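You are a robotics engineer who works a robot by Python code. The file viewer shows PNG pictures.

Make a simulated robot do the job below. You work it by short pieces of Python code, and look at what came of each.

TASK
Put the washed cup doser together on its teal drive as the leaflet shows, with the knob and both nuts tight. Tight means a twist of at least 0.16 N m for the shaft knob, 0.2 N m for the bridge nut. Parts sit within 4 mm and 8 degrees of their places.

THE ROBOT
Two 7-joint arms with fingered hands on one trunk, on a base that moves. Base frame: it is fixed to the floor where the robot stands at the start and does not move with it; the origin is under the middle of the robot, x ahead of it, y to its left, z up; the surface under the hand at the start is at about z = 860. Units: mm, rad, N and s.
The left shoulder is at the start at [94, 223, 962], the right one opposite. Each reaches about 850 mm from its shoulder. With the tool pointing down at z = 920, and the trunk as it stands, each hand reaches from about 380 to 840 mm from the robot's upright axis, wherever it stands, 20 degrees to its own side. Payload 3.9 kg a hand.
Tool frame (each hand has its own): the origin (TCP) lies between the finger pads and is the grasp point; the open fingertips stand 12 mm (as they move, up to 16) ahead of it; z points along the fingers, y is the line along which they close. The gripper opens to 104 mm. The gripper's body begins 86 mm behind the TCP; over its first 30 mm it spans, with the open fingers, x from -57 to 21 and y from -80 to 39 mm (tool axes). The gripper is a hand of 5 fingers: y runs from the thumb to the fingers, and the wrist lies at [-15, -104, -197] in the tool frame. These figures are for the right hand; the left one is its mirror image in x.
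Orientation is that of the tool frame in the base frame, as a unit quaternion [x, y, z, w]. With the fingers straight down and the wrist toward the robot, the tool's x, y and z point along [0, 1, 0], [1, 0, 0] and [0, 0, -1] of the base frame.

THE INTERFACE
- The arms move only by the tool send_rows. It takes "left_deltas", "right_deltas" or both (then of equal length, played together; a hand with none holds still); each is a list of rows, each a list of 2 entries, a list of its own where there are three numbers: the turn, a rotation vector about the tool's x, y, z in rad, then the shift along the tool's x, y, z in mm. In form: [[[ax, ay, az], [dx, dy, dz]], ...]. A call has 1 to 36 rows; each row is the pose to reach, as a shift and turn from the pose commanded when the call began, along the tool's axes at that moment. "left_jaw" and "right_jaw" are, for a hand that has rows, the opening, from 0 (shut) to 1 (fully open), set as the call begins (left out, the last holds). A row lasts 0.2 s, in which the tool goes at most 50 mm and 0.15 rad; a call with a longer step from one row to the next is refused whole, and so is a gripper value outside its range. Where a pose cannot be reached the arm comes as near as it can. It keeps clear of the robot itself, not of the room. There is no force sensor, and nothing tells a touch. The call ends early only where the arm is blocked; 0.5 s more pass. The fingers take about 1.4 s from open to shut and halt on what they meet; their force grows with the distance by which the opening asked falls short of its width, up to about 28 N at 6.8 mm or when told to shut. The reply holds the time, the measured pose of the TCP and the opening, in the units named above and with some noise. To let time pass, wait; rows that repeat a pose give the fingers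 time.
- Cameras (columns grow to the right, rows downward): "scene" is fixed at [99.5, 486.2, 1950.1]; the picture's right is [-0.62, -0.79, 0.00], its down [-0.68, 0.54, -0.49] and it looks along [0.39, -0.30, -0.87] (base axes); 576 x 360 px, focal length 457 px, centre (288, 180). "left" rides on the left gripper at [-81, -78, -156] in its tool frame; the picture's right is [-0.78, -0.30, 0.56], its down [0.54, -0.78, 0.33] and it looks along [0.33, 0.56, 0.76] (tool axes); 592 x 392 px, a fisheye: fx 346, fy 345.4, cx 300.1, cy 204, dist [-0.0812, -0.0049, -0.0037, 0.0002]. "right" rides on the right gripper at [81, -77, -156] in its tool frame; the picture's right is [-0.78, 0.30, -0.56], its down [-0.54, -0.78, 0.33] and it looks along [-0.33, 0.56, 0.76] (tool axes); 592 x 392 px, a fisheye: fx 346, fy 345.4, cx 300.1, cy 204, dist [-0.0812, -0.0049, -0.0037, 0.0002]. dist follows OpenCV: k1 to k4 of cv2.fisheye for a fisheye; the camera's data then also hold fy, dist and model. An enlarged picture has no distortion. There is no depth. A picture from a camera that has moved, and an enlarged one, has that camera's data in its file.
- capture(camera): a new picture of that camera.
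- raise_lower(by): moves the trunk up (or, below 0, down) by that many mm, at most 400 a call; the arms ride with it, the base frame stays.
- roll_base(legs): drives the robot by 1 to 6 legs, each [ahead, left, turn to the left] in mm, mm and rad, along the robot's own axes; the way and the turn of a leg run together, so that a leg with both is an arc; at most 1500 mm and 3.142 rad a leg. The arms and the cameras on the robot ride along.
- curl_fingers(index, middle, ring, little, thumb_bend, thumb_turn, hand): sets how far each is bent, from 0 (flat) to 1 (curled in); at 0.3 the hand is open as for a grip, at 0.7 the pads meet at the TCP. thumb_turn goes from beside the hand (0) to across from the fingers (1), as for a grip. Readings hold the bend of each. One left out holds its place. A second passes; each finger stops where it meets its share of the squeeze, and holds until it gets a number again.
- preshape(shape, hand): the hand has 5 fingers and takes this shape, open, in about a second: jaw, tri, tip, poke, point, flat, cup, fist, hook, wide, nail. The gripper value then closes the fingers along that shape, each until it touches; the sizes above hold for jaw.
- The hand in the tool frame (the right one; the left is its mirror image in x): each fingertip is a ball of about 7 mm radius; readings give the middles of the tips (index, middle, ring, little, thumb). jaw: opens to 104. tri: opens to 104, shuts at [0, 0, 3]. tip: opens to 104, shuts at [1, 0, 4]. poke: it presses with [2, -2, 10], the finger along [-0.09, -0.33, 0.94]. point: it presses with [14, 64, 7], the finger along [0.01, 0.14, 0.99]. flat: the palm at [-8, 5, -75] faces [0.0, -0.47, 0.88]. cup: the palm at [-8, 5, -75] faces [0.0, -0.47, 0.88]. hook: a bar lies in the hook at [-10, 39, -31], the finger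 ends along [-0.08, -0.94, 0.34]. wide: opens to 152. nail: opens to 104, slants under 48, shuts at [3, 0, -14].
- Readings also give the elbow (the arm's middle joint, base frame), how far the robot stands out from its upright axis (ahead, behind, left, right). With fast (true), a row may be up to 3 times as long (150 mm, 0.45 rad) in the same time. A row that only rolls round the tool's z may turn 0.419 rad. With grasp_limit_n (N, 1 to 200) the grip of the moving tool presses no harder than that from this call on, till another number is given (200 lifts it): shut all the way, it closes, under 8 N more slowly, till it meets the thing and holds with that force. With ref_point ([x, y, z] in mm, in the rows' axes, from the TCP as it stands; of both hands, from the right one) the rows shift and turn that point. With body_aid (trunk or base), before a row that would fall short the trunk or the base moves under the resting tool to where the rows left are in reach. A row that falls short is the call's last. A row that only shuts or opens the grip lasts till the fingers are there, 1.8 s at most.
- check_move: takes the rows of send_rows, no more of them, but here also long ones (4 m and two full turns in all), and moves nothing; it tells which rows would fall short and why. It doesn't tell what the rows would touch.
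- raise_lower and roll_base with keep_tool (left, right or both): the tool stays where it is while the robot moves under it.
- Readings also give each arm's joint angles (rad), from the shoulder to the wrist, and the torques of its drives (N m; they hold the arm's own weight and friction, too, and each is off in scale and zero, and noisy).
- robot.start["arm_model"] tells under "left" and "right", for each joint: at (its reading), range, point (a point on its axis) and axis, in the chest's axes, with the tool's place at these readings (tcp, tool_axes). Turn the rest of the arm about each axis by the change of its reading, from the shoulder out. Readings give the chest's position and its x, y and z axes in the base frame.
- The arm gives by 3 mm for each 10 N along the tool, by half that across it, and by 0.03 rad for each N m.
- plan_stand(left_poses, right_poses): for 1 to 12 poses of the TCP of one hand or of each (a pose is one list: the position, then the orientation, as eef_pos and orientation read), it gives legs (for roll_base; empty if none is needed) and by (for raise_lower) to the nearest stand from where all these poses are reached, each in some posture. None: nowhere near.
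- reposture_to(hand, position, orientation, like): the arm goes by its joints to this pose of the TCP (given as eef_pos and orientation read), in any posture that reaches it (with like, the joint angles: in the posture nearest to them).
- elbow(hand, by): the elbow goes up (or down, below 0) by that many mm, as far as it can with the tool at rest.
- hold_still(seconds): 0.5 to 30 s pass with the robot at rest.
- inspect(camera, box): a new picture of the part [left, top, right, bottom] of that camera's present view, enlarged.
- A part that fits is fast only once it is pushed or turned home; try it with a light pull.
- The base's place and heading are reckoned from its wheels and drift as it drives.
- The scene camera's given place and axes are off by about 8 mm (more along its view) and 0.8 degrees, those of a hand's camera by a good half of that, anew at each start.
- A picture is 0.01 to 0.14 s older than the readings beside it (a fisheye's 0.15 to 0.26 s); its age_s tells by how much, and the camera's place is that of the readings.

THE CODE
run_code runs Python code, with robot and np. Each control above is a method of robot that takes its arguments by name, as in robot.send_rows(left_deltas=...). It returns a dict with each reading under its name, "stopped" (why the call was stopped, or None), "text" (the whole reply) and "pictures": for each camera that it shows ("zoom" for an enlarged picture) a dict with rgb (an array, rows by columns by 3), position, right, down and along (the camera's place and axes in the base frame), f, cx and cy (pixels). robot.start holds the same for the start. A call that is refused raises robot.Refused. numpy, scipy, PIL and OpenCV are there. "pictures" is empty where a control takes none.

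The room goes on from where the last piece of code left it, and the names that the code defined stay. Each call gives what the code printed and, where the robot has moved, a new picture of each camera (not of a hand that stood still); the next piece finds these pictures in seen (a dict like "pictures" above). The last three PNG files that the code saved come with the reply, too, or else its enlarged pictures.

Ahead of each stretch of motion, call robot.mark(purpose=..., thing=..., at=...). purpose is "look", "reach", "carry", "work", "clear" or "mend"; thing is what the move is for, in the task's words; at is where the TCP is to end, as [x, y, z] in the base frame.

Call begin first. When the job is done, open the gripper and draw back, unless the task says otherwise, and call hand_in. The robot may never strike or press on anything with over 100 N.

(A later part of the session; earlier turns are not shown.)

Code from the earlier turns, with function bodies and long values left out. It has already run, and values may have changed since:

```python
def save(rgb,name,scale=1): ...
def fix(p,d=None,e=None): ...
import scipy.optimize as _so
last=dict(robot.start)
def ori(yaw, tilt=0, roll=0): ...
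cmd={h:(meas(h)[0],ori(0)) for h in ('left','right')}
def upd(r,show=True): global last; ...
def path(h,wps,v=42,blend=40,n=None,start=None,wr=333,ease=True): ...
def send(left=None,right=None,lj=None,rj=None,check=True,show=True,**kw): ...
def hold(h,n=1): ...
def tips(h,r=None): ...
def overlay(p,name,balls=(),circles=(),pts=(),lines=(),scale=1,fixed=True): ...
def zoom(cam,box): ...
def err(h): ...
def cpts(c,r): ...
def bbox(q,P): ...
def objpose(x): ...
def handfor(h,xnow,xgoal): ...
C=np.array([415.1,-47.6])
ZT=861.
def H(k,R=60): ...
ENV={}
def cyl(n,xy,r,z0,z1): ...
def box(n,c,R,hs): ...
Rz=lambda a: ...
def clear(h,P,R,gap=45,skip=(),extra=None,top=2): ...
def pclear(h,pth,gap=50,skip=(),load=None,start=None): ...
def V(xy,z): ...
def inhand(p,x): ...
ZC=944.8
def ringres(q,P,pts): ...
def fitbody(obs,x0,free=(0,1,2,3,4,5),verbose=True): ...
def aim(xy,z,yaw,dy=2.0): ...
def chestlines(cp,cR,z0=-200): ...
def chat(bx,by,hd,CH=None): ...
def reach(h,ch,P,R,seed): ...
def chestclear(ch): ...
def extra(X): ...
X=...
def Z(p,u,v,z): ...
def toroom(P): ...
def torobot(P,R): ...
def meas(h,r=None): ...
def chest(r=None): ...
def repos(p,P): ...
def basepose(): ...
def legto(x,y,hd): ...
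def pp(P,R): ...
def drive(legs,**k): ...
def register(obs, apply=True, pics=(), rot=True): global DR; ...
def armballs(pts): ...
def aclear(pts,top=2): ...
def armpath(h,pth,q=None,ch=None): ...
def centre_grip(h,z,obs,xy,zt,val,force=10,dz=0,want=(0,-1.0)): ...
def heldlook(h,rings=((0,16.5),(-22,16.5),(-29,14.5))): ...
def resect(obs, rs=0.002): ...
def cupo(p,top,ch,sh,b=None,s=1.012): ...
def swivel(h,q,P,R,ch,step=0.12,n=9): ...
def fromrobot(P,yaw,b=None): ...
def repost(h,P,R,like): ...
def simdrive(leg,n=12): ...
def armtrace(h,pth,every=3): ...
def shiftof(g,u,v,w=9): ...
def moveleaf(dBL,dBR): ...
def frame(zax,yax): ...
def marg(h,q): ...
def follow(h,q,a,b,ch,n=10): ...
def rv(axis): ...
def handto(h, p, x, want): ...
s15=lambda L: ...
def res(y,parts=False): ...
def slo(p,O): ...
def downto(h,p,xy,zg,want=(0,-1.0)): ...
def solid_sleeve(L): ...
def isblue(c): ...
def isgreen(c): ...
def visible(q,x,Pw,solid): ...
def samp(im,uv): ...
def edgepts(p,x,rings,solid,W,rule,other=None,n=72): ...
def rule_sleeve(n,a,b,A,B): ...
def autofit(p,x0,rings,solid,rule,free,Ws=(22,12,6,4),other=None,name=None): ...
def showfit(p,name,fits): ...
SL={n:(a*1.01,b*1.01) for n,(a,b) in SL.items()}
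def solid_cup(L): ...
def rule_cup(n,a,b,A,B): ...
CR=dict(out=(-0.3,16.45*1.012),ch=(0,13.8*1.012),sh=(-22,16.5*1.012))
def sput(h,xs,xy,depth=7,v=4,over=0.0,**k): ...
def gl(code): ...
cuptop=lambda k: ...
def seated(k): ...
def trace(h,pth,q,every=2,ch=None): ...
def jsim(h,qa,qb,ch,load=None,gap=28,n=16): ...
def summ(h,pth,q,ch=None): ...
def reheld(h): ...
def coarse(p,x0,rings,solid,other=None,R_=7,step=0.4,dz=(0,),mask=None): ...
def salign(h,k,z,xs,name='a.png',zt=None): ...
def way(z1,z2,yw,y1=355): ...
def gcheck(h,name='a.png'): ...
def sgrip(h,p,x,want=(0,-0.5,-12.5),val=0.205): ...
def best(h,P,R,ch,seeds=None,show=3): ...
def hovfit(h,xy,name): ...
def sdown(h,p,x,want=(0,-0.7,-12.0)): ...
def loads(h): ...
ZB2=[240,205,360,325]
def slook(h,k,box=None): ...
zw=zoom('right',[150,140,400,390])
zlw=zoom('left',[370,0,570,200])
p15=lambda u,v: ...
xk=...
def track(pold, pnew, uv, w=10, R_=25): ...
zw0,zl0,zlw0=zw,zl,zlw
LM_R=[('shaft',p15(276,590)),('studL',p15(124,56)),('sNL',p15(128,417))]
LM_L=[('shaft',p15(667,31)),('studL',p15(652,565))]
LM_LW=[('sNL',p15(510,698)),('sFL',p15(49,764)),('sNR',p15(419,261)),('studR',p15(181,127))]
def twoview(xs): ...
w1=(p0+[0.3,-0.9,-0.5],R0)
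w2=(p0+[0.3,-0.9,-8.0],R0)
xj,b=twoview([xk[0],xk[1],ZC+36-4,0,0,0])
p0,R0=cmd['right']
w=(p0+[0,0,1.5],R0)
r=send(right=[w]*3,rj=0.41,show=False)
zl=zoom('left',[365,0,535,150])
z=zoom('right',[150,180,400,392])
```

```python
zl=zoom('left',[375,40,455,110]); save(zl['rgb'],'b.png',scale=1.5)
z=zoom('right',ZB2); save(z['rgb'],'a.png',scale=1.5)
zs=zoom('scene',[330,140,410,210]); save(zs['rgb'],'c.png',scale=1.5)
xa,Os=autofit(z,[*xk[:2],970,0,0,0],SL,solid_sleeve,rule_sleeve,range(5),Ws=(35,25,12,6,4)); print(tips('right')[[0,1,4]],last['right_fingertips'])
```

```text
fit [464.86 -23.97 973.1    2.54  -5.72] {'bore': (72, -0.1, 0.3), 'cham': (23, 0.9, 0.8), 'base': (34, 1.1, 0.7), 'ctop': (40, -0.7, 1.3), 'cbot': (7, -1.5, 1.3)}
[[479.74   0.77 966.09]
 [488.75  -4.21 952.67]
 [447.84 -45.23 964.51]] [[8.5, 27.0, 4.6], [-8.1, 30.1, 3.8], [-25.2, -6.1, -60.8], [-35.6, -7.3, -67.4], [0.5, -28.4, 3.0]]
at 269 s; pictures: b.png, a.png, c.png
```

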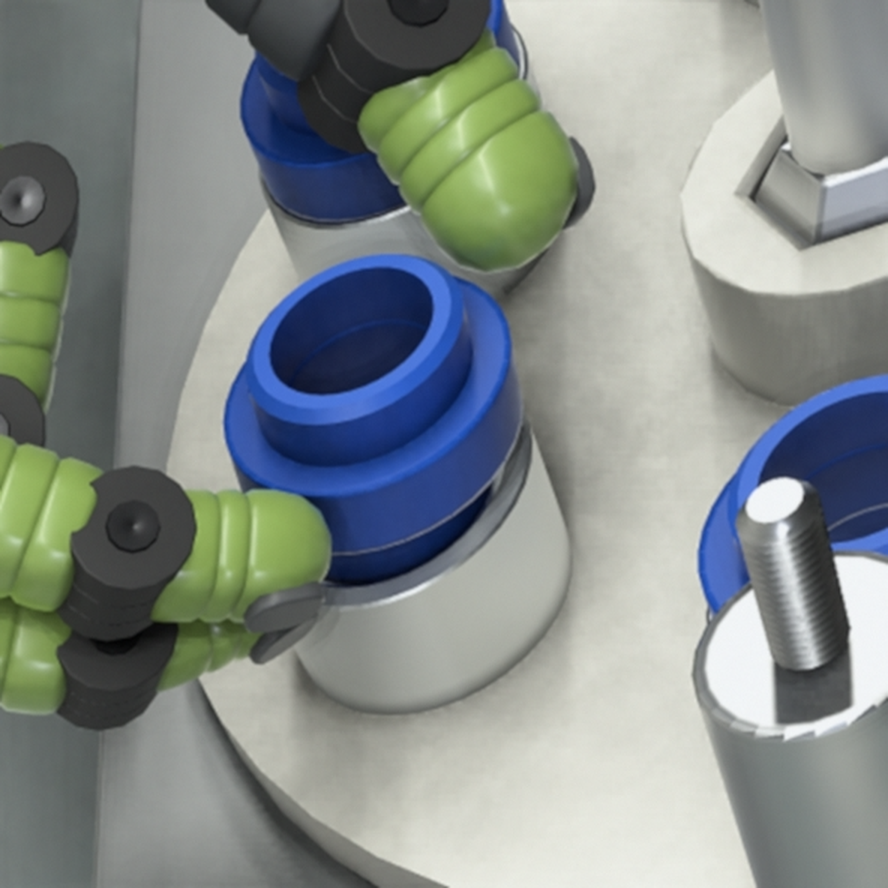

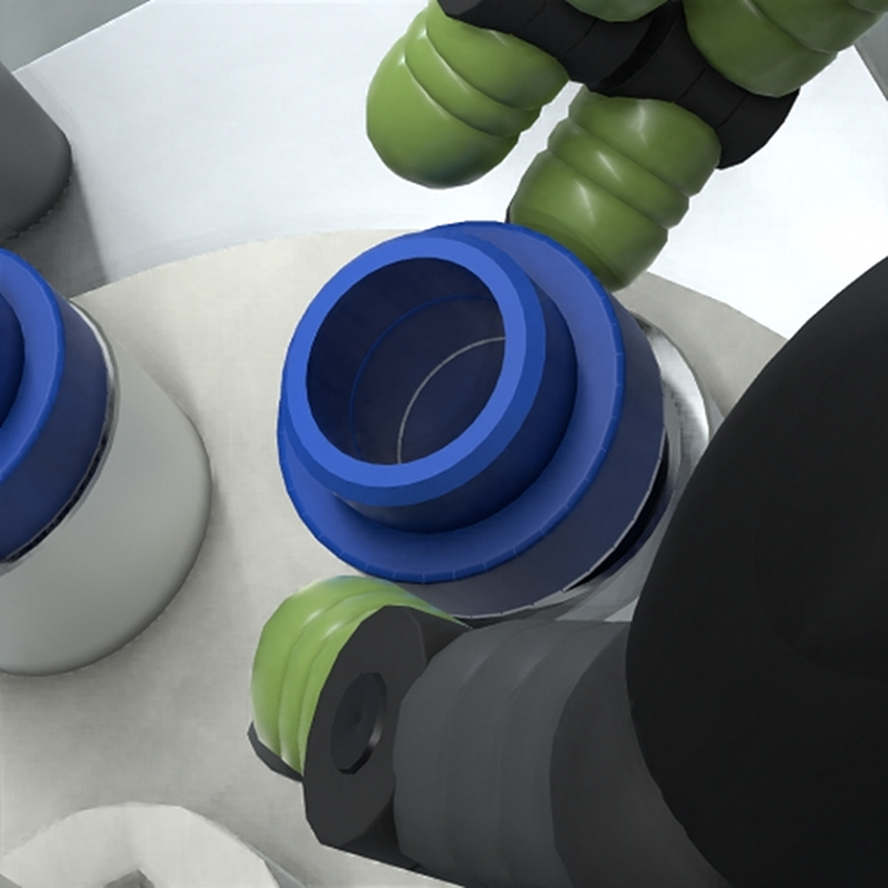

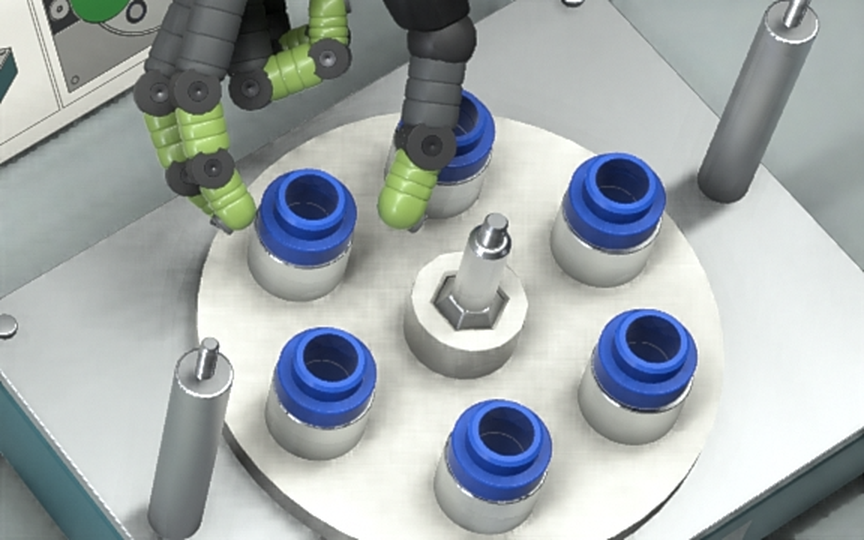

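```python
seated(0); p0,R0=cmd['right']; d=np.array([3.2,10.6,0])
pr=[(p0+d*t,R0) for t in (0.45,0.7,0.87,1.0)]+[(p0+d*0.5+[-1,0,0],R0)]
pclear('right',pr,41,skip=('s0','sc0','c0'))
robot.mark(purpose='mend',thing='blue sleeve',at=pr[3][0].tolist())
r=send(right=pr,show=False)
zl=zoom('left',[375,40,455,110]); save(zl['rgb'],'b.png',scale=1.5)
z=zoom('right',ZB2); save(z['rgb'],'a.png',scale=1.5)
xa,Os=autofit(z,[*xk[:2],966,0,0,0],SL,solid_sleeve,rule_sleeve,range(5),Ws=(35,25,12,6,4))
```

```text
right 5 rows, clear [(10.2, 's5', 0), (14.7, 'sc5', 0), (18.2, 'hub', 0)]
fit [468.21 -23.05 966.27   0.49  -0.  ] {'bore': (72, -0.2, 0.2), 'cham': (21, 1.1, 0.8), 'base': (34, 1.2, 0.8), 'ctop': (50, -0.7, 1.2)}
at 270 s; pictures: scene, right, b.png, a.png
```

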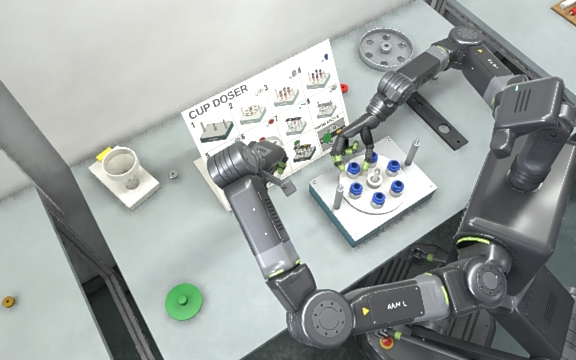

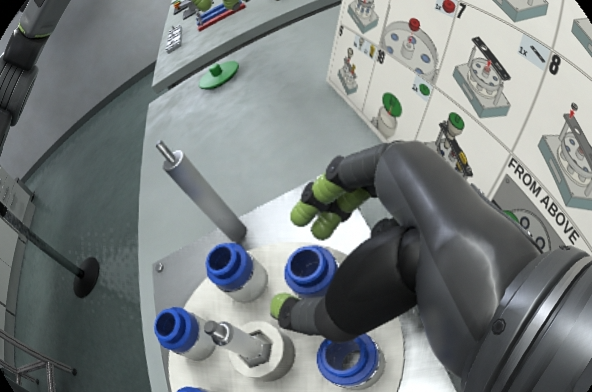

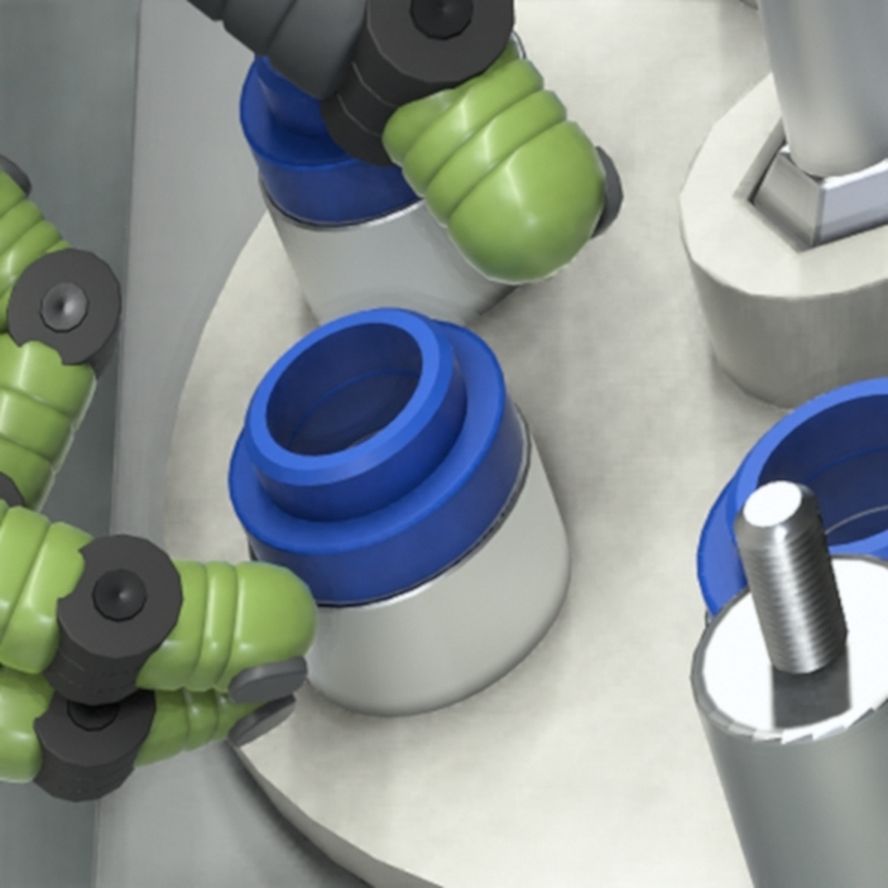

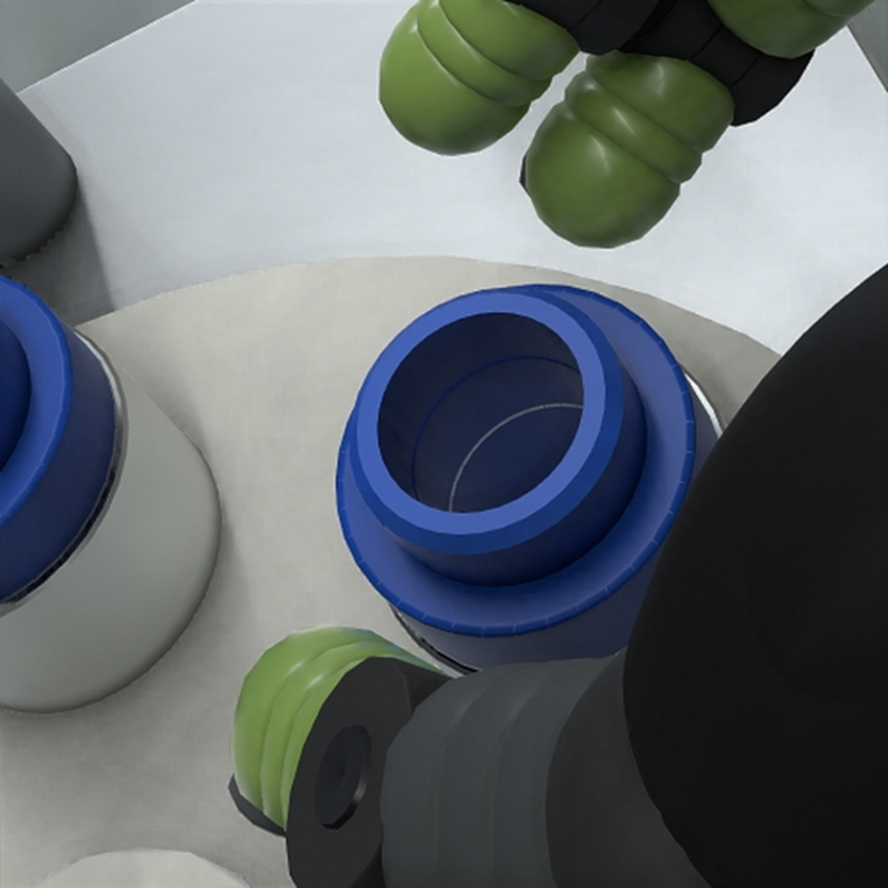

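```python
ch=chest(); PC=X['panhub'][:2].copy(); q0=np.array(last['right_joint angles']); p0,R0=cmd['right']
cyl('pan',PC,91,ZT,869); cyl('panhub',PC,17,ZT,889.5)
box('bridge',V((X['brhole']+X['brhole2'])/2,865.3),Rz(-4.93),[133,25.5,4.3])
for yaw in (20,35,50):
    g=aim(PC,882,yaw,0.7); print(yaw,best('right',*g,ch,[q0]),clear('right',*g,50,skip=('panhub','table'),top=2))
    g=aim(C,975,yaw+12.5,0.7); print('   ',best('right',*g,ch,[q0]),clear('right',*g,46,skip=('shaft',),top=2))
g=aim(PC,882,35,0.7)
pr=path('right',[(p0+[3,3,50],R0),(V((560,-200),1040),ori(42,0,25)),(V((720,-400),985),ori(36)),(g[0]+[0,0,36],g[1])],blend=[30,60,50],v=48)
pclear('right',pr,48,skip=('s0','sc0','c0')); print(summ('right',pr,q0)); print(R0.apply([0,0,1]),ori(42,0,25).apply([0,0,1]))
```

```text
20 (array([ 1.36,  1.51, -1.19,  1.73,  1.36, -0.99,  0.33]), 0, array([ 421., -659., 1069.]), [(153, 'table')]) [(2.0, 'pan'), (75.9, 'wall')]
    (array([ 2.25,  0.28, -1.6 ,  2.33,  1.42, -1.5 ,  1.92]), 0, array([ 537., -331., 1242.]), [(112, 'studR')]) [(11.7, 's0'), (13.7, 'sc0')]
35 (array([ 1.33,  1.5 , -1.16,  1.63,  1.6 , -0.97, -0.1 ]), 0, array([ 424., -657., 1067.]), [(151, 'table')]) [(2.0, 'pan'), (70.1, 'wall')]
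    (array([ 2.14,  0.38, -1.53,  2.36,  1.35, -1.43,  1.63]), 0, array([ 557., -358., 1208.]), [(102, 'studR')]) [(11.5, 's0'), (13.5, 'sc0')]
50 (array([ 1.29,  1.46, -1.09,  1.51,  1.81, -1.05, -0.5 ]), 0, array([ 435., -651., 1061.]), [(129, 'wall')]) [(2.0, 'pan'), (67.9, 'wall')]
    (array([ 2.03,  0.47, -1.46,  2.36,  1.34, -1.34,  1.3 ]), 0, array([ 571., -382., 1172.]), [(95, 'studR')]) [(11.6, 's1'), (13.6, 'sc1')]
right 16 rows, clear [(15.5, 's5', 0), (17.2, 'shaft', 0), (20.4, 'sc5', 0), (21.8, 'panhub', 15)]
(array([ 1.52,  1.49, -1.24,  1.62,  1.62, -1.07, -0.09]), array([ 426., -656., 1073.]), 0, (94, 'nutR', 0), np.float64(1.3))
[-0.65  0.51 -0.57] [-0.28  0.31 -0.91]
at 270 s; pictures: none, as the robot has not moved
```

```python
g=aim(PC,882,45,0.7)
pr=path('right',[(p0+[3,3,50],R0),(V((560,-200),1040),ori(45,0,-25) if ori(45,0,-25).apply([0,0,1])@R0.apply([0,0,1])>ori(45,0,25).apply([0,0,1])@R0.apply([0,0,1]) else ori(45,0,25)),(V((720,-400),985),ori(45)),(g[0]+[0,0,36],g[1])],blend=[30,60,50],v=48)
pclear('right',pr,48,skip=('s0','sc0','c0')); print(summ('right',pr,q0))
robot.mark(purpose='reach',thing='pan',at=g[0].tolist())
r=send(right=pr[:3],show=False); r=send(right=pr[3:],rj=0.5) if False else None
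```

```text
right 16 rows, clear [(15.5, 's5', 0), (17.2, 'shaft', 0), (20.4, 'sc5', 0), (21.8, 'panhub', 15)]
(array([ 1.49,  1.47, -1.21,  1.54,  1.75, -1.11, -0.35]), array([ 433., -652., 1071.]), 0, (94, 'nutR', 0), np.float64(1.3))
at 271 s; pictures: scene, right
```

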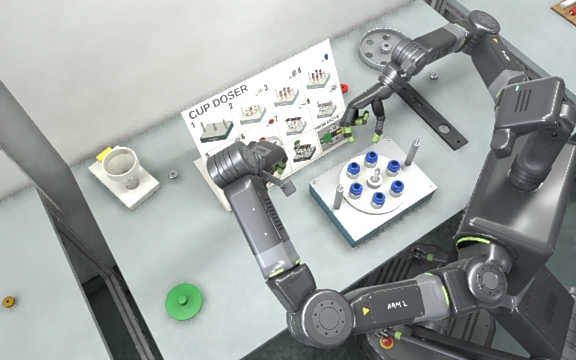

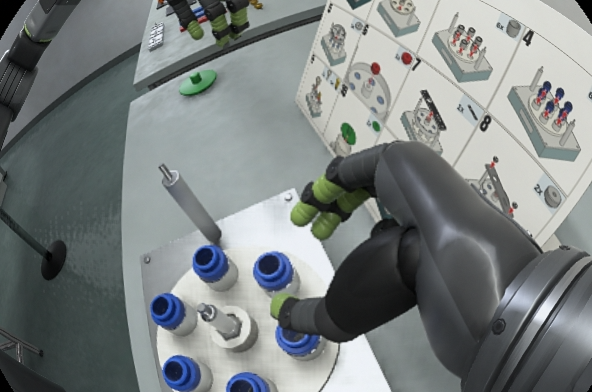

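```python
SL2={n:(a*1.017,b_*1.017) for n,(a,b_) in SL.items()}
zl=zoom('left',[375,0,535,140]); zlw=zoom('left',[370,0,570,200])
resect([(zlw,X[n],track(zlw0,zlw,uv,w=8)) for n,uv in LM_LW]+[(zlw,X['shaft'],track(zlw0,zlw,p15(204,393),w=6)),(zlw,X['studL'],track(zlw0,zlw,p15(198,566),w=6))])
SP={}
for k in range(6):
    x,O=autofit(zl,[*H(k),ZC+18,0,0,0],{n:SL2[n] for n in ('bore',)},solid_sleeve,rule_sleeve,(0,1),Ws=(12,6,3)); SP[k]=x[:2]
M=np.array([SP[k] for k in range(6)]); c=M.mean(0); ang=np.degrees(np.arctan2(*(M-c).T[::-1]))-60*np.arange(6); print('centre',c,'angles',(ang+180)%360-180,'radii',np.linalg.norm(M-c,axis=1))
save(zl['rgb'],'b.png',scale=1.5)
r=send(right=pr[3:],rj=0.5)
z=zoom('right',[130,110,400,392]); save(z['rgb'],'a.png',scale=1.5)
```

```text
camera offset [-0.88 -0.56  1.16] [ 0.01 -0.1   0.  ] [[0, 1], [0, 0], [-1, 1], [0, 0], [0, 0], [1, 0]]
fit [470.13 -23.85 962.8    0.     0.  ] {'bore': (53, -0.8, 0.8)}
fit [421.4   13.24 962.8    0.     0.  ] {'bore': (47, -0.9, 0.9)}
fit [366.93 -12.95 962.8    0.     0.  ] {'bore': (72, -1.1, 0.7)}
fit [362.05 -73.79 962.8    0.     0.  ] {'bore': (63, -1.2, 0.9)}
fit [ 411.06 -108.33  962.8     0.      0.  ] {'bore': (67, -1.4, 0.7)}
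fit [465.48 -82.96 962.8    0.     0.  ] {'bore': (48, -0.6, 0.8)}
centre [416.18 -48.11] angles [24.21 25.13 24.48 25.39 25.14 24.74] radii [59.16 61.57 60.5  59.91 60.44 60.38]
clock 275.1 stopped None base [130.6, -190.1, 0.411] chest [142.0, -186.0, 1080.5]
left [ 518.12  199.62 1070.3 ] err [ 3.12 -0.38  2.3 ] [ 0.14 -0.09 -0.14] gap 44.3 q [ 2.03  0.8  -1.47  1.33  2.24 -1.54 -0.88]
right [ 771.66 -449.84  919.  ] err [ 0.27 -0.47  1.  ] [0.13 0.32 0.12] gap 50.6 q [ 1.38  1.46 -1.08  1.53  1.75 -1.13 -0.36]
at 275 s; pictures: scene, right, b.png, a.png
```

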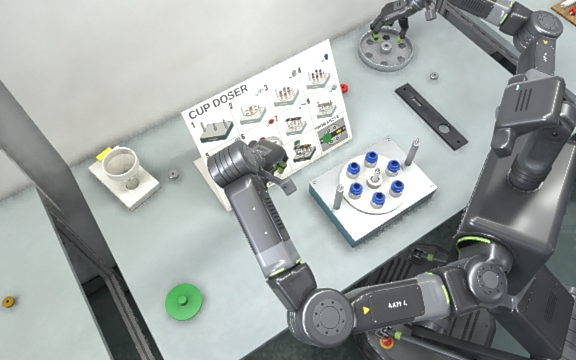

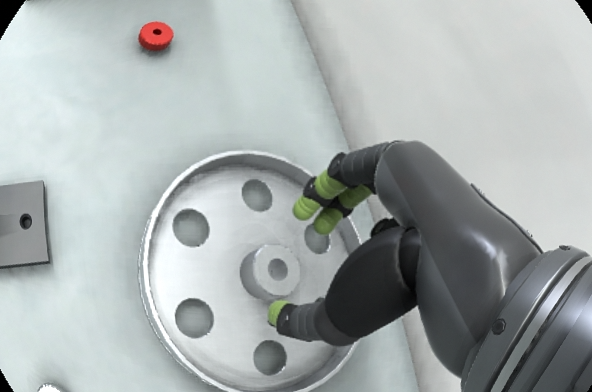

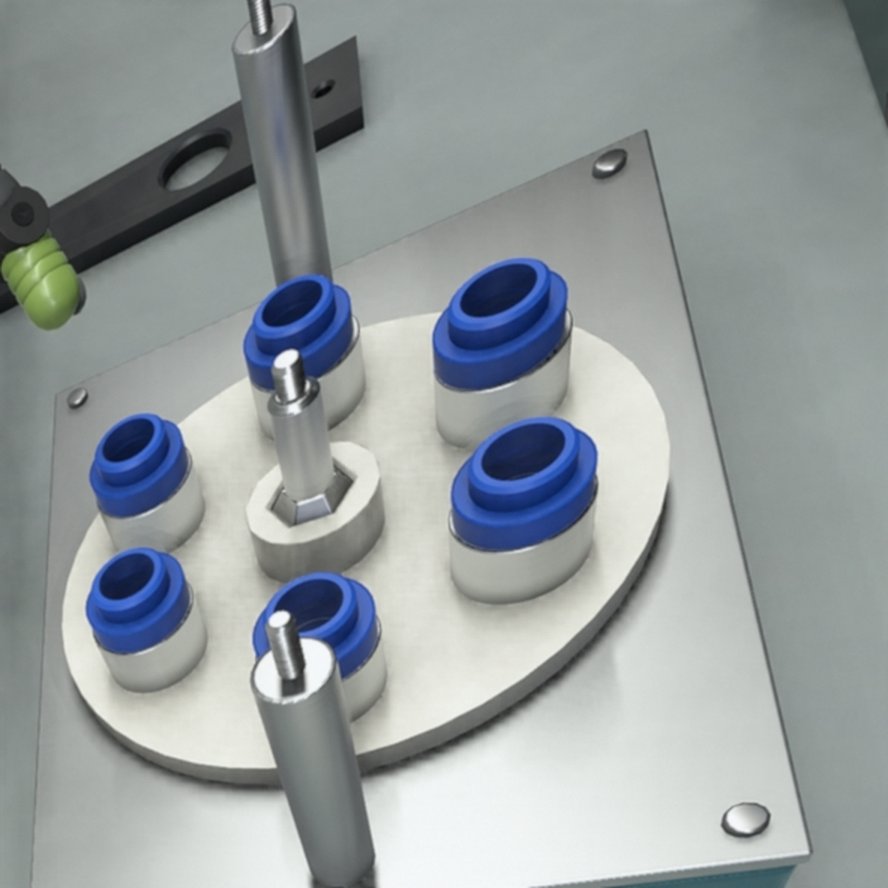

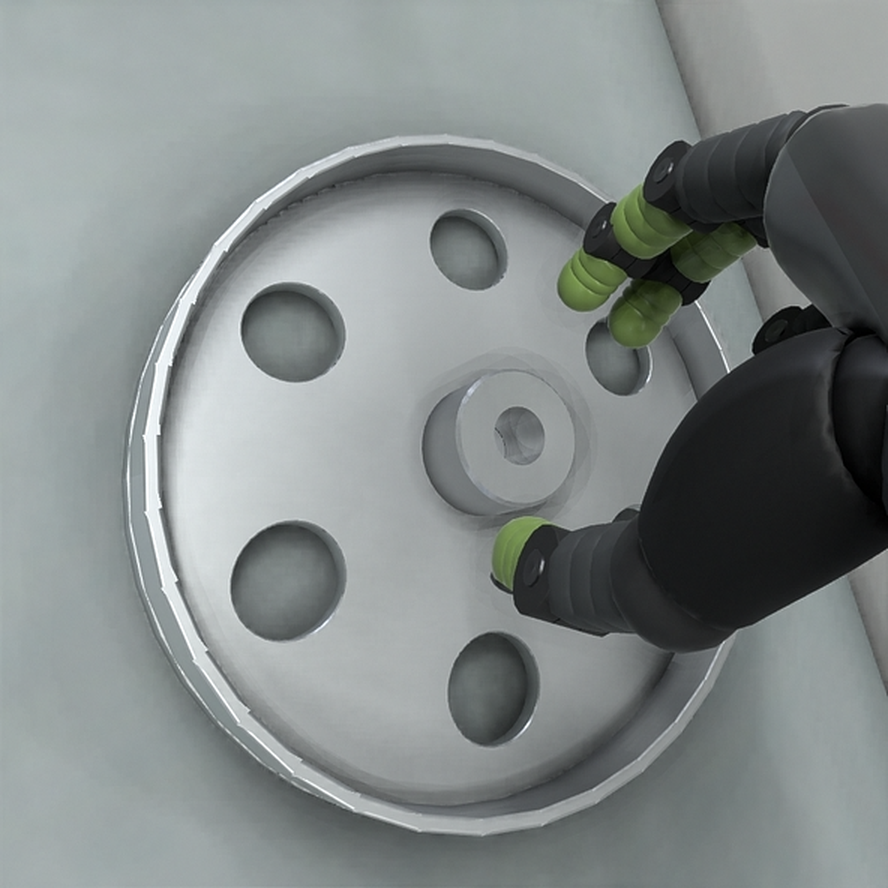

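```python
b15=lambda L:[None if a is None else a/1.5 for a in L]
HB=[b15(a) for a in ([241,346,282,382],[430,508,209,290],[231,346,520,641],[448,540,632,746],[586,652,None,395])]
q=fix(z); cs=[Z(z,(a[0]+a[1])/2,((a[2] or a[3]-50)+a[3])/2,869) for a in HB]; angs=[np.degrees(np.arctan2(c[1]-PC[1],c[0]-PC[0])) for c in cs]; ks=[int(round((a-12.6)/60)) for a in angs]; print(angs,ks)
def resp(y,parts=False):
    c=y[:2]; o=[]
    for k,a in zip(ks,HB):
        t=np.radians(y[2]+60*k); o.append(np.nan_to_num(bbox(q,cpts(V(c+60*np.array([np.cos(t),np.sin(t)]),y[3]),y[4]))-np.array([np.nan if v is None else v for v in a])))
    o.append(bbox(q,cpts(V(c,y[5]-0.7),y[6]))-b15([456,576,369,505])); o.append(bbox(q,cpts(V(c,y[5]),y[7]))-b15([495,545,407,465]))
    o.append(ringres(q,cpts(V(c,y[3]),y[6]),s15([(422,445),(432,408),(440,495),(478,515)])))
    return o if parts else np.concatenate(o)
s=_so.least_squares(resp,[*PC,12.6,869,13,889.5,17,7.3]); print(s.x,[np.round(a,0).tolist() for a in resp(s.x,True)],z['tcp'])
PANF=s.x.copy()
```

```text
[np.float64(132.6310485826128), np.float64(71.84453369042875), np.float64(-166.75109224590236), np.float64(-106.76630406082465), np.float64(11.299715960661532)] [2, 1, -3, -2, 0]
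[ 772.91 -450.43   12.53  867.28   13.16  888.27   17.85    7.48] [[0.0, -1.0, 0.0, -0.0], [0.0, 0.0, -1.0, -0.0], [0.0, -0.0, 0.0, 0.0], [0.0, -0.0, -1.0, 0.0], [-0.0, -1.0, 0.0, 1.0], [0.0, -0.0, -0.0, 1.0], [-0.0, -0.0, -0.0, -0.0], [0.0, 1.0, 0.0, -0.0]] [ 772.15 -451.02  919.32]
at 275 s; pictures: none, as the robot has not moved
```

```python
d=V(PANF,PANF[3]+14)-(z['tcp']+cmd['right'][1].apply([0,-0.5,0])); print(d); p0,R0=cmd['right']
r=send(right=path('right',[(p0+d*[1,1,0.3],R0),(p0+d,R0)],blend=6,v=16))
PR=dict(top=(-0.7,17.85),bore=(0,7.48),base=(-21,17.85))
def panrings(x):
    P,R=objpose(x); L=[P+R.apply(cpts((0,0,a),r_)) for a,r_ in PR.values()]
    return L+[P+R.apply(cpts((60*np.cos(t),60*np.sin(t),-21),13.16)) for t in np.radians(np.arange(6)*60)]
xp=np.array([*PANF[:2],PANF[5],0,0,PANF[2]])
z=zoom('right',[150,130,400,392]); overlay(z,'a.png',lines=panrings(xp),scale=1.5); print(z['tcp'],tips('right')[[0,1,4]])
```

```text
[  1.11   0.94 -38.04]
clock 276.1 stopped None base [130.6, -190.1, 0.411] chest [142.0, -186.1, 1080.5]
left [ 518.11  199.42 1070.3 ] err [ 3.11 -0.58  2.3 ] [ 0.14 -0.09 -0.14] gap 44.3 q [ 2.03  0.8  -1.47  1.33  2.24 -1.54 -0.88]
right [ 774.86 -449.77  880.1 ] err [ 2.35 -1.34  0.14] [0.24 0.27 0.12] gap 50.3 q [ 1.3   1.46 -1.11  1.52  1.76 -1.02 -0.39]
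[ 775.21 -450.72  880.07] [[ 791.32 -420.3   875.84]
 [ 804.43 -431.8   876.13]
 [ 750.72 -474.42  876.51]]
at 276 s; pictures: scene, right, a.png
```

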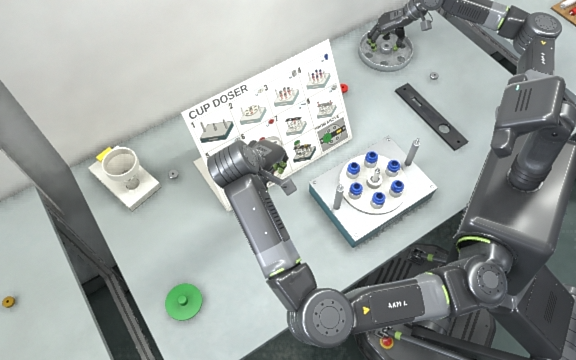

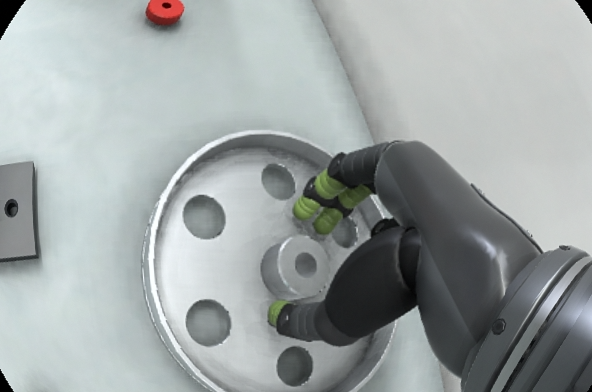

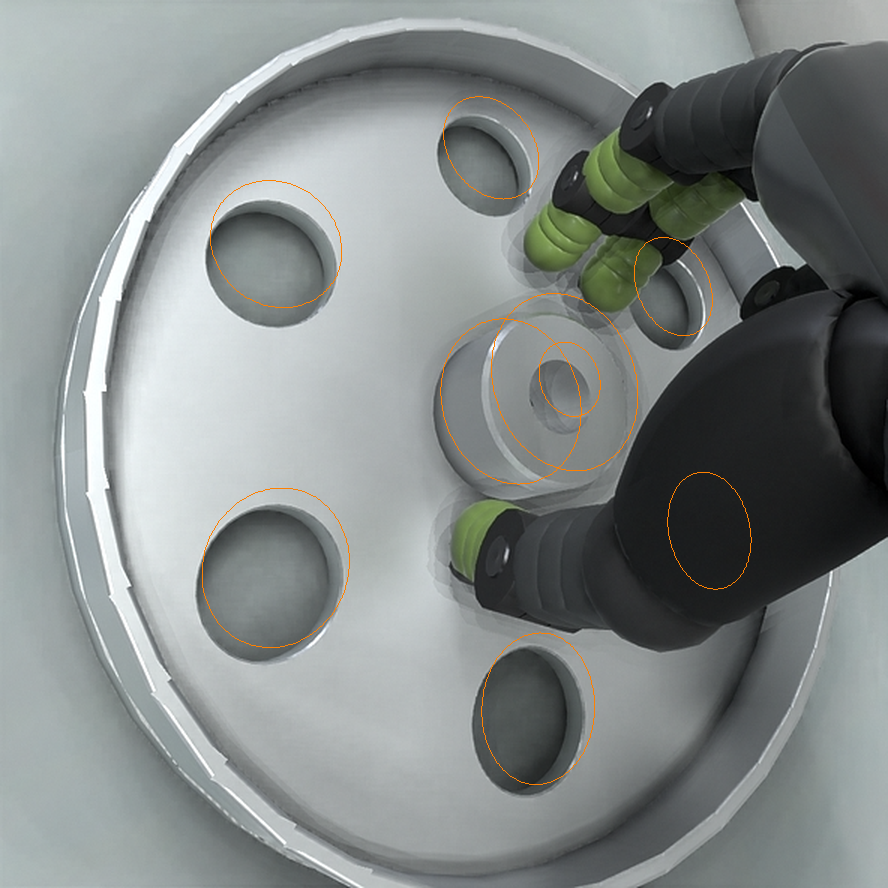

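```python
def pano(p,holes,bore=None,top=None,sc=1.5):
    f=lambda L:[None if a is None else a/sc for a in L]
    o=[(p,(60*np.cos(np.radians(60*k)),60*np.sin(np.radians(60*k)),-21),13.16,f(a)) for k,a in holes.items()]
    if bore: o.append((p,(0,0,0),7.48,f(bore)))
    if top: o.append((p,(0,0,-0.7),17.85,f(top)))
    return o
xp,_=fitbody(pano(z,{2:[206,338,199,327],1:[437,533,115,216],3:[196,345,505,662],4:[472,585,645,795],0:[None,705,None,350]},[529,590,360,433],[481,627,311,None]),xp,free=(0,1,2,5))
t_,a_=inhand(z,xp); print(t_,a_)
d=z['Rt'].apply(t_-[0,-0.5,-7]); print(d)
```

```text
fit [ 772.76 -452.95  883.58    0.      0.     12.44] res [[0, -1, 1, -1], [0, -1, 0, 0], [1, -2, 0, 0], [0, -1, 1, 0], [0, -1, 0, 0], [0, 0, 0, 0], [1, 0, 0, 0]]
[ 0.17 -3.31 -3.52] [ 0.  0. -1.]
[-2.1  -1.86 -3.48]
at 276 s; pictures: none, as the robot has not moved
```

```python
zold=z
z=zoom('right',[150,130,400,392]); overlay(z,'a.png',lines=panrings(np.array([*PANF[:2],PANF[5],0,0,PANF[2]])),scale=1.5); print(z['tcp'],z.get('age_s'),zold.get('age_s'),track(zold,z,(560/1.5,395/1.5),w=20),(560/1.5,395/1.5))
```

```text
[ 775.21 -450.72  880.07] 0.179 0.179 (np.float64(373.3683419687052), np.float64(263.34805365869147)) (373.3333333333333, 263.3333333333333)
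at 276 s; pictures: a.png
```

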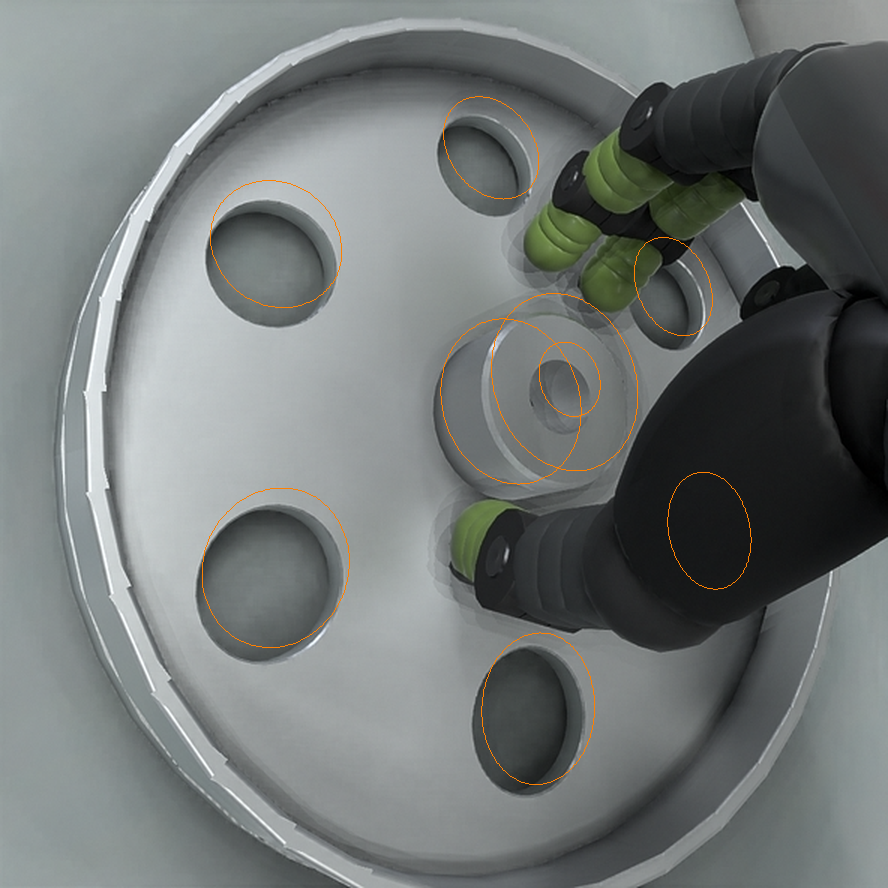

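```python
def settle(t=0.5): return upd(robot.hold_still(seconds=t),False)
settle(); z=zoom('right',[150,130,400,392]); overlay(z,'a.png',lines=panrings(np.array([*PANF[:2],PANF[5],0,0,PANF[2]])),scale=1.5); print(z['tcp'],z.get('age_s'),track(zold,z,(560/1.5,395/1.5),w=20),(560/1.5,395/1.5),last['right_fingertips'])
```

```text
[ 775.3  -450.34  880.02] 0.188 (np.float64(378.14512472351385), np.float64(259.60952942570043)) (373.3333333333333, 263.3333333333333) [[9.1, 32.5, 4.3], [-8.7, 33.2, 3.8], [-24.7, -7.7, -54.9], [-36.6, -7.9, -62.3], [-0.3, -34.5, 3.6]]
at 277 s; pictures: scene, a.png
```

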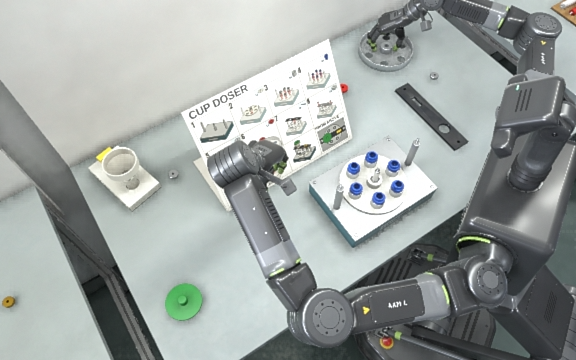

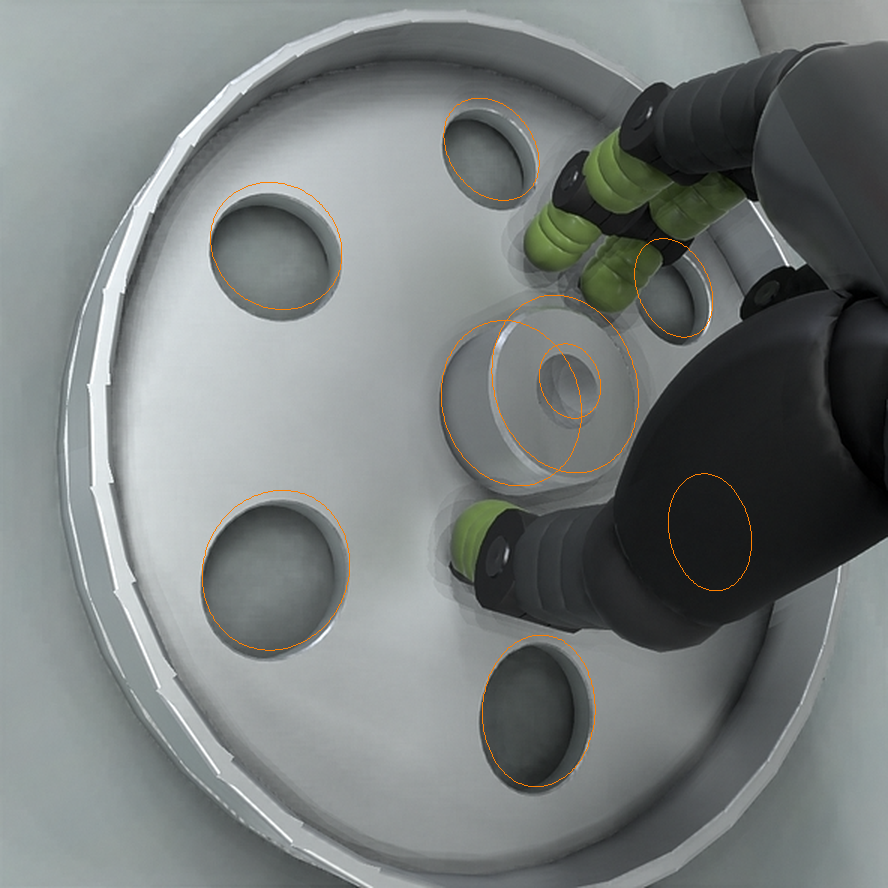

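```python
xp,_=fitbody(pano(z,{2:[210,342,192,321],1:[443,539,108,210],3:[201,350,499,660],4:[479,592,642,794],0:[None,712,None,345]},[537,598,354,428]),xp,free=(0,1,2,5))
t_,a_=inhand(z,xp); d=z['Rt'].apply(t_-[0,-0.8,-6.3]); print(t_,d); d[2]=0
w=(cmd['right'][0]+d,cmd['right'][1])
r=send(right=[w]*5,rj=0.2,grasp_limit_n=18,check=False); print(r['right_fingertips'])
z=zoom('right',[150,130,400,392]); overlay(z,'a.png',lines=panrings(xp),scale=1.5)
```

```text
fit [ 772.95 -452.08  886.47    0.      0.     12.41] res [[1, 0, 1, -1], [0, -1, 0, 0], [1, -1, 0, -1], [1, 0, 1, 0], [0, -1, 0, 0], [0, 0, 0, 0]]
[ 0.46 -2.88 -6.46] [-1.8  -1.15  0.15]
clock 278.1 stopped None base [130.6, -190.1, 0.411] chest [142.4, -186.1, 1082.0]
left [ 517.92  199.82 1070.1 ] err [ 2.92 -0.18  2.1 ] [ 0.14 -0.09 -0.14] gap 44.3 q [ 2.03  0.8  -1.47  1.33  2.24 -1.54 -0.88]
right [ 772.56 -449.95  880.2 ] err [ 1.85 -0.37  0.24] [0.26 0.02 0.02] gap 27.2 q [ 1.3   1.47 -1.11  1.54  1.76 -1.01 -0.38]
[[8.2, 16.4, 2.3], [-8.7, 20.1, 2.6], [-25.6, -7.2, -62.1], [-36.1, -6.4, -67.9], [1.6, -17.3, 1.8]]
at 278 s; pictures: scene, right, a.png
```

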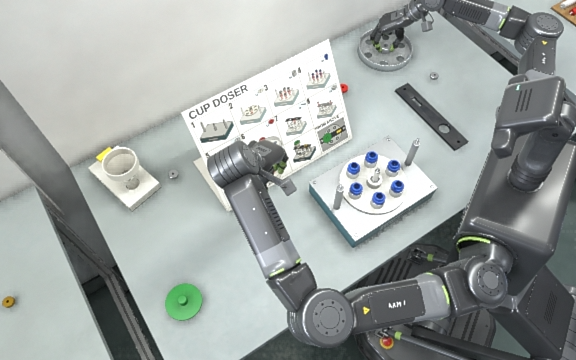

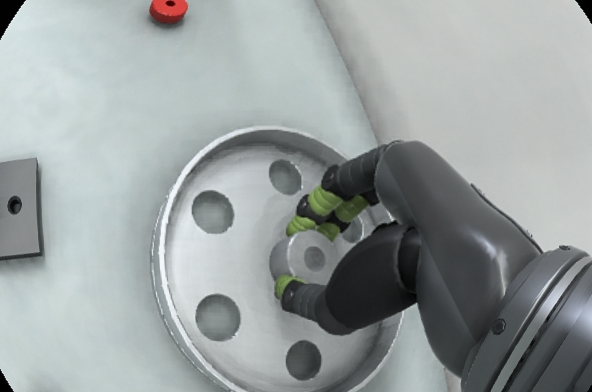

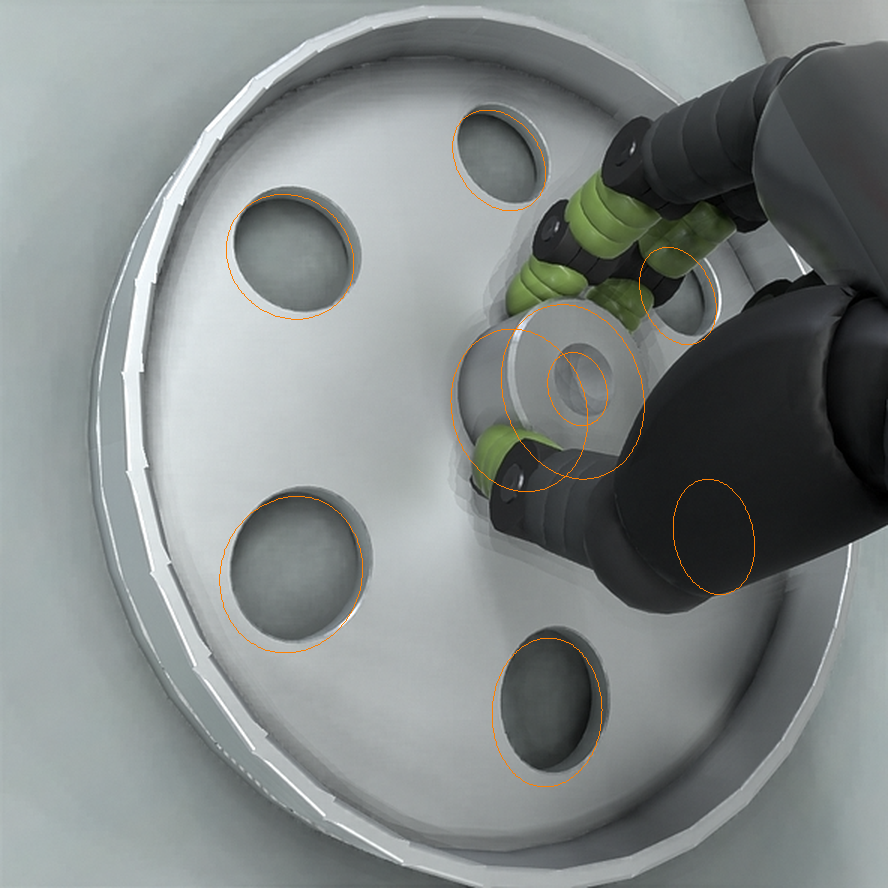

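```python
z_grip=z; del ENV['pan'],ENV['panhub']
p0,R0=cmd['right']
robot.mark(purpose='carry',thing='pan',at=[*C,1030])
r=send(right=path('right',[(p0+[0,0,45],R0)],v=16)+[(p0+[0,0,45],R0)]); print(r['right_fingertips'])
z=zoom('right',[150,130,400,392]); save(z['rgb'],'a.png',scale=1.5)
```

```text
clock 279.9 stopped None base [130.6, -190.1, 0.411] chest [142.7, -186.4, 1080.5]
left [ 518.41  199.31 1070.3 ] err [ 3.41 -0.69  2.3 ] [ 0.14 -0.09 -0.14] gap 44.3 q [ 2.03  0.8  -1.47  1.33  2.24 -1.54 -0.88]
right [ 774.97 -449.27  924.  ] err [ 4.26  0.31 -0.96] [0.24 0.27 0.12] gap 23.8 q [ 1.37  1.45 -1.04  1.52  1.74 -1.15 -0.35]
[[8.4, 14.7, 3.2], [-8.9, 21.3, 4.0], [-25.6, -3.8, -65.7], [-36.7, -6.5, -69.9], [1.3, -19.1, 2.9]]
at 280 s; pictures: scene, right, a.png
```

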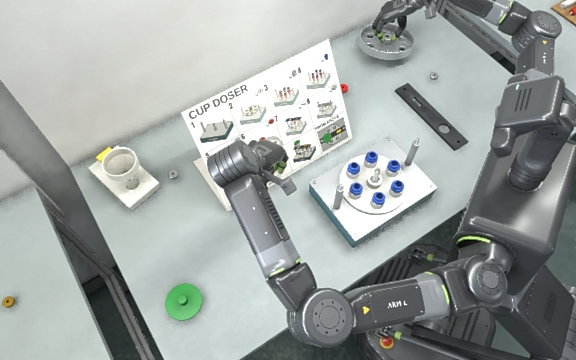

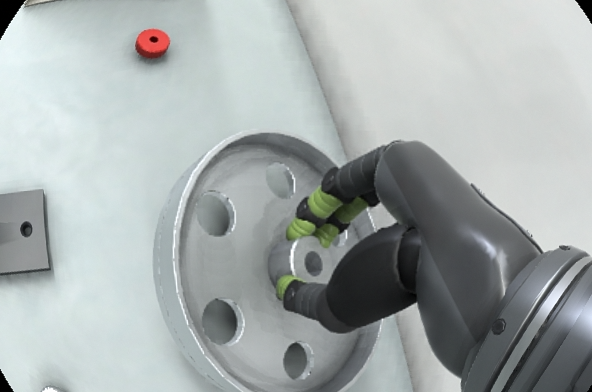

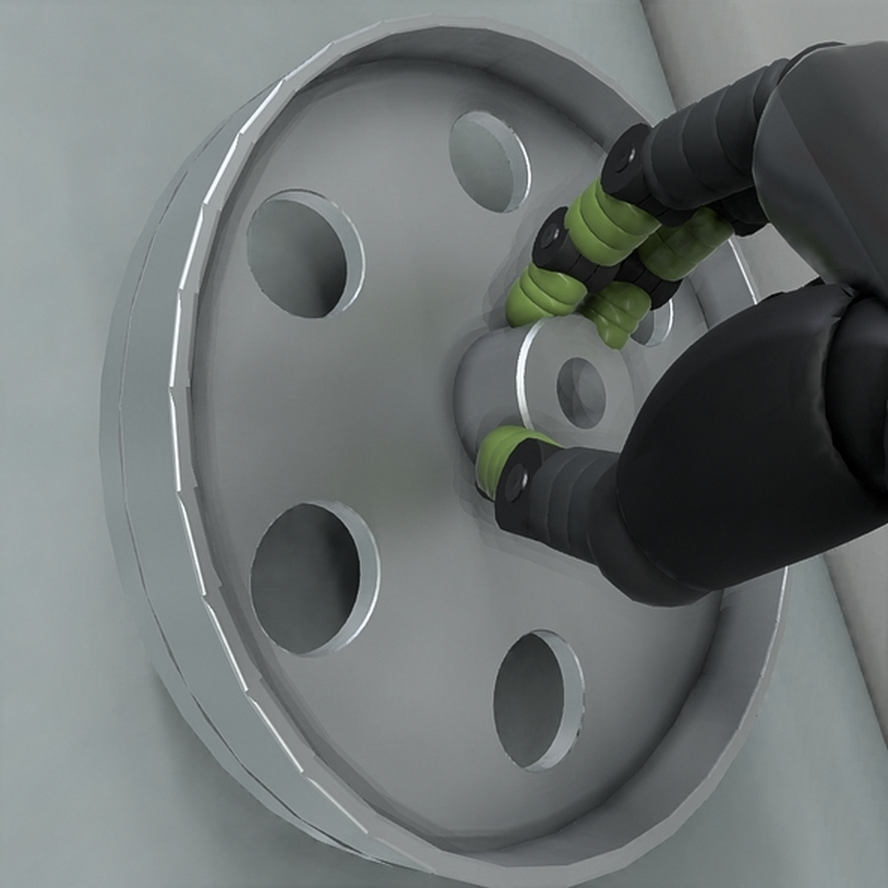

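```python
x0=xp.copy(); x0[2]+=44
xq,Rq=fitbody(pano(z,{2:[247,366,189,318],1:[449,531,111,212],3:[250,380,501,657],4:[493,585,629,772]},[557,605,358,429]),x0)
t_,a_=inhand(z,xq); print(t_,a_,np.degrees(np.arccos(-a_[2])))
P_,R_=objpose(xq); print('lowest',(P_+R_.apply(cpts((0,0,-29),91)))[:,2].min()); print('tips in pan',R_.inv().apply(tips('right')[[0,1,4]]+z['tcp']-meas('right')[0]-P_))
zs=zoom('scene',[345,0,435,80]); save(zs['rgb'],'b.png',scale=1.5)
```

```text
fit [ 780.28 -453.04  924.9     5.      9.78   14.5 ] res [[0, -1, 0, 1], [1, 0, -1, 0], [0, 0, -1, 0], [0, 0, 1, 0], [0, 0, 0, 0]]
[-6.75  1.96  0.51] [-0.18  0.06 -0.98] 10.62811519949714
lowest 879.0908209585114
tips in pan [[  3.77  19.1   -4.56]
 [ 18.13   7.69  -1.93]
 [-21.69  -4.24  -4.98]]
at 280 s; pictures: b.png
```

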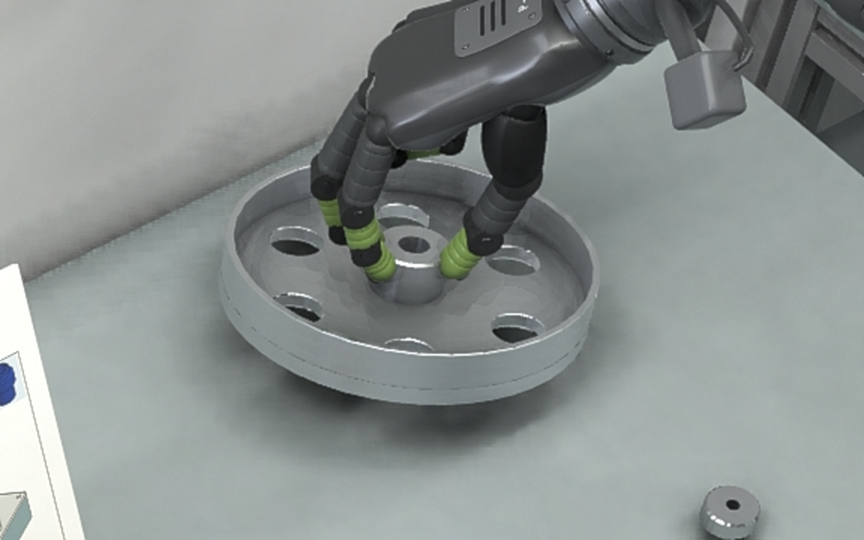

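```python
import linecache,re
tq_hold=np.array(last['right_joint torques']); print(tq_hold)
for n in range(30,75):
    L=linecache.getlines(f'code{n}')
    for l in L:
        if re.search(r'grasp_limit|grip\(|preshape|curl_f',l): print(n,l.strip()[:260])
```

```text
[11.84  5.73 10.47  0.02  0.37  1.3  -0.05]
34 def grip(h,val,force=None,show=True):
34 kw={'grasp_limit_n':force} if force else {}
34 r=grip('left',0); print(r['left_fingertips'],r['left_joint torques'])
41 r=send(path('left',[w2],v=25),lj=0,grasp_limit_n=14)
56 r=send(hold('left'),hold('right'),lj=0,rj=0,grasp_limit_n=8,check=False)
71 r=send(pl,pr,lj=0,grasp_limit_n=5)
at 280 s; pictures: none, as the robot has not moved
```

```python
p0,R0=cmd['right']; w=(p0+[0,0,-37],R0)
robot.mark(purpose='mend',thing='pan',at=w[0].tolist())
r=send(right=path('right',[w],v=11),show=False); print(err('right'),r['right_fingertips'])
r=send(right=hold('right',4),rj=0.5,show=False,check=False); print(r['right_finger_gap'],r['right_joint torques'])
z=zoom('right',[150,130,400,392]); save(z['rgb'],'a.png',scale=1.5)
```

```text
[3.26 0.42 3.44] [[8.1, 12.3, 3.5], [-9.3, 20.2, 4.4], [-25.6, -3.8, -65.7], [-35.7, -5.5, -69.6], [-0.2, -17.9, 2.8]]
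52.1 [9.09, 5.9, 8.22, 0.1, 0.05, 0.81, -0.1]
at 284 s; pictures: scene, right, a.png
```

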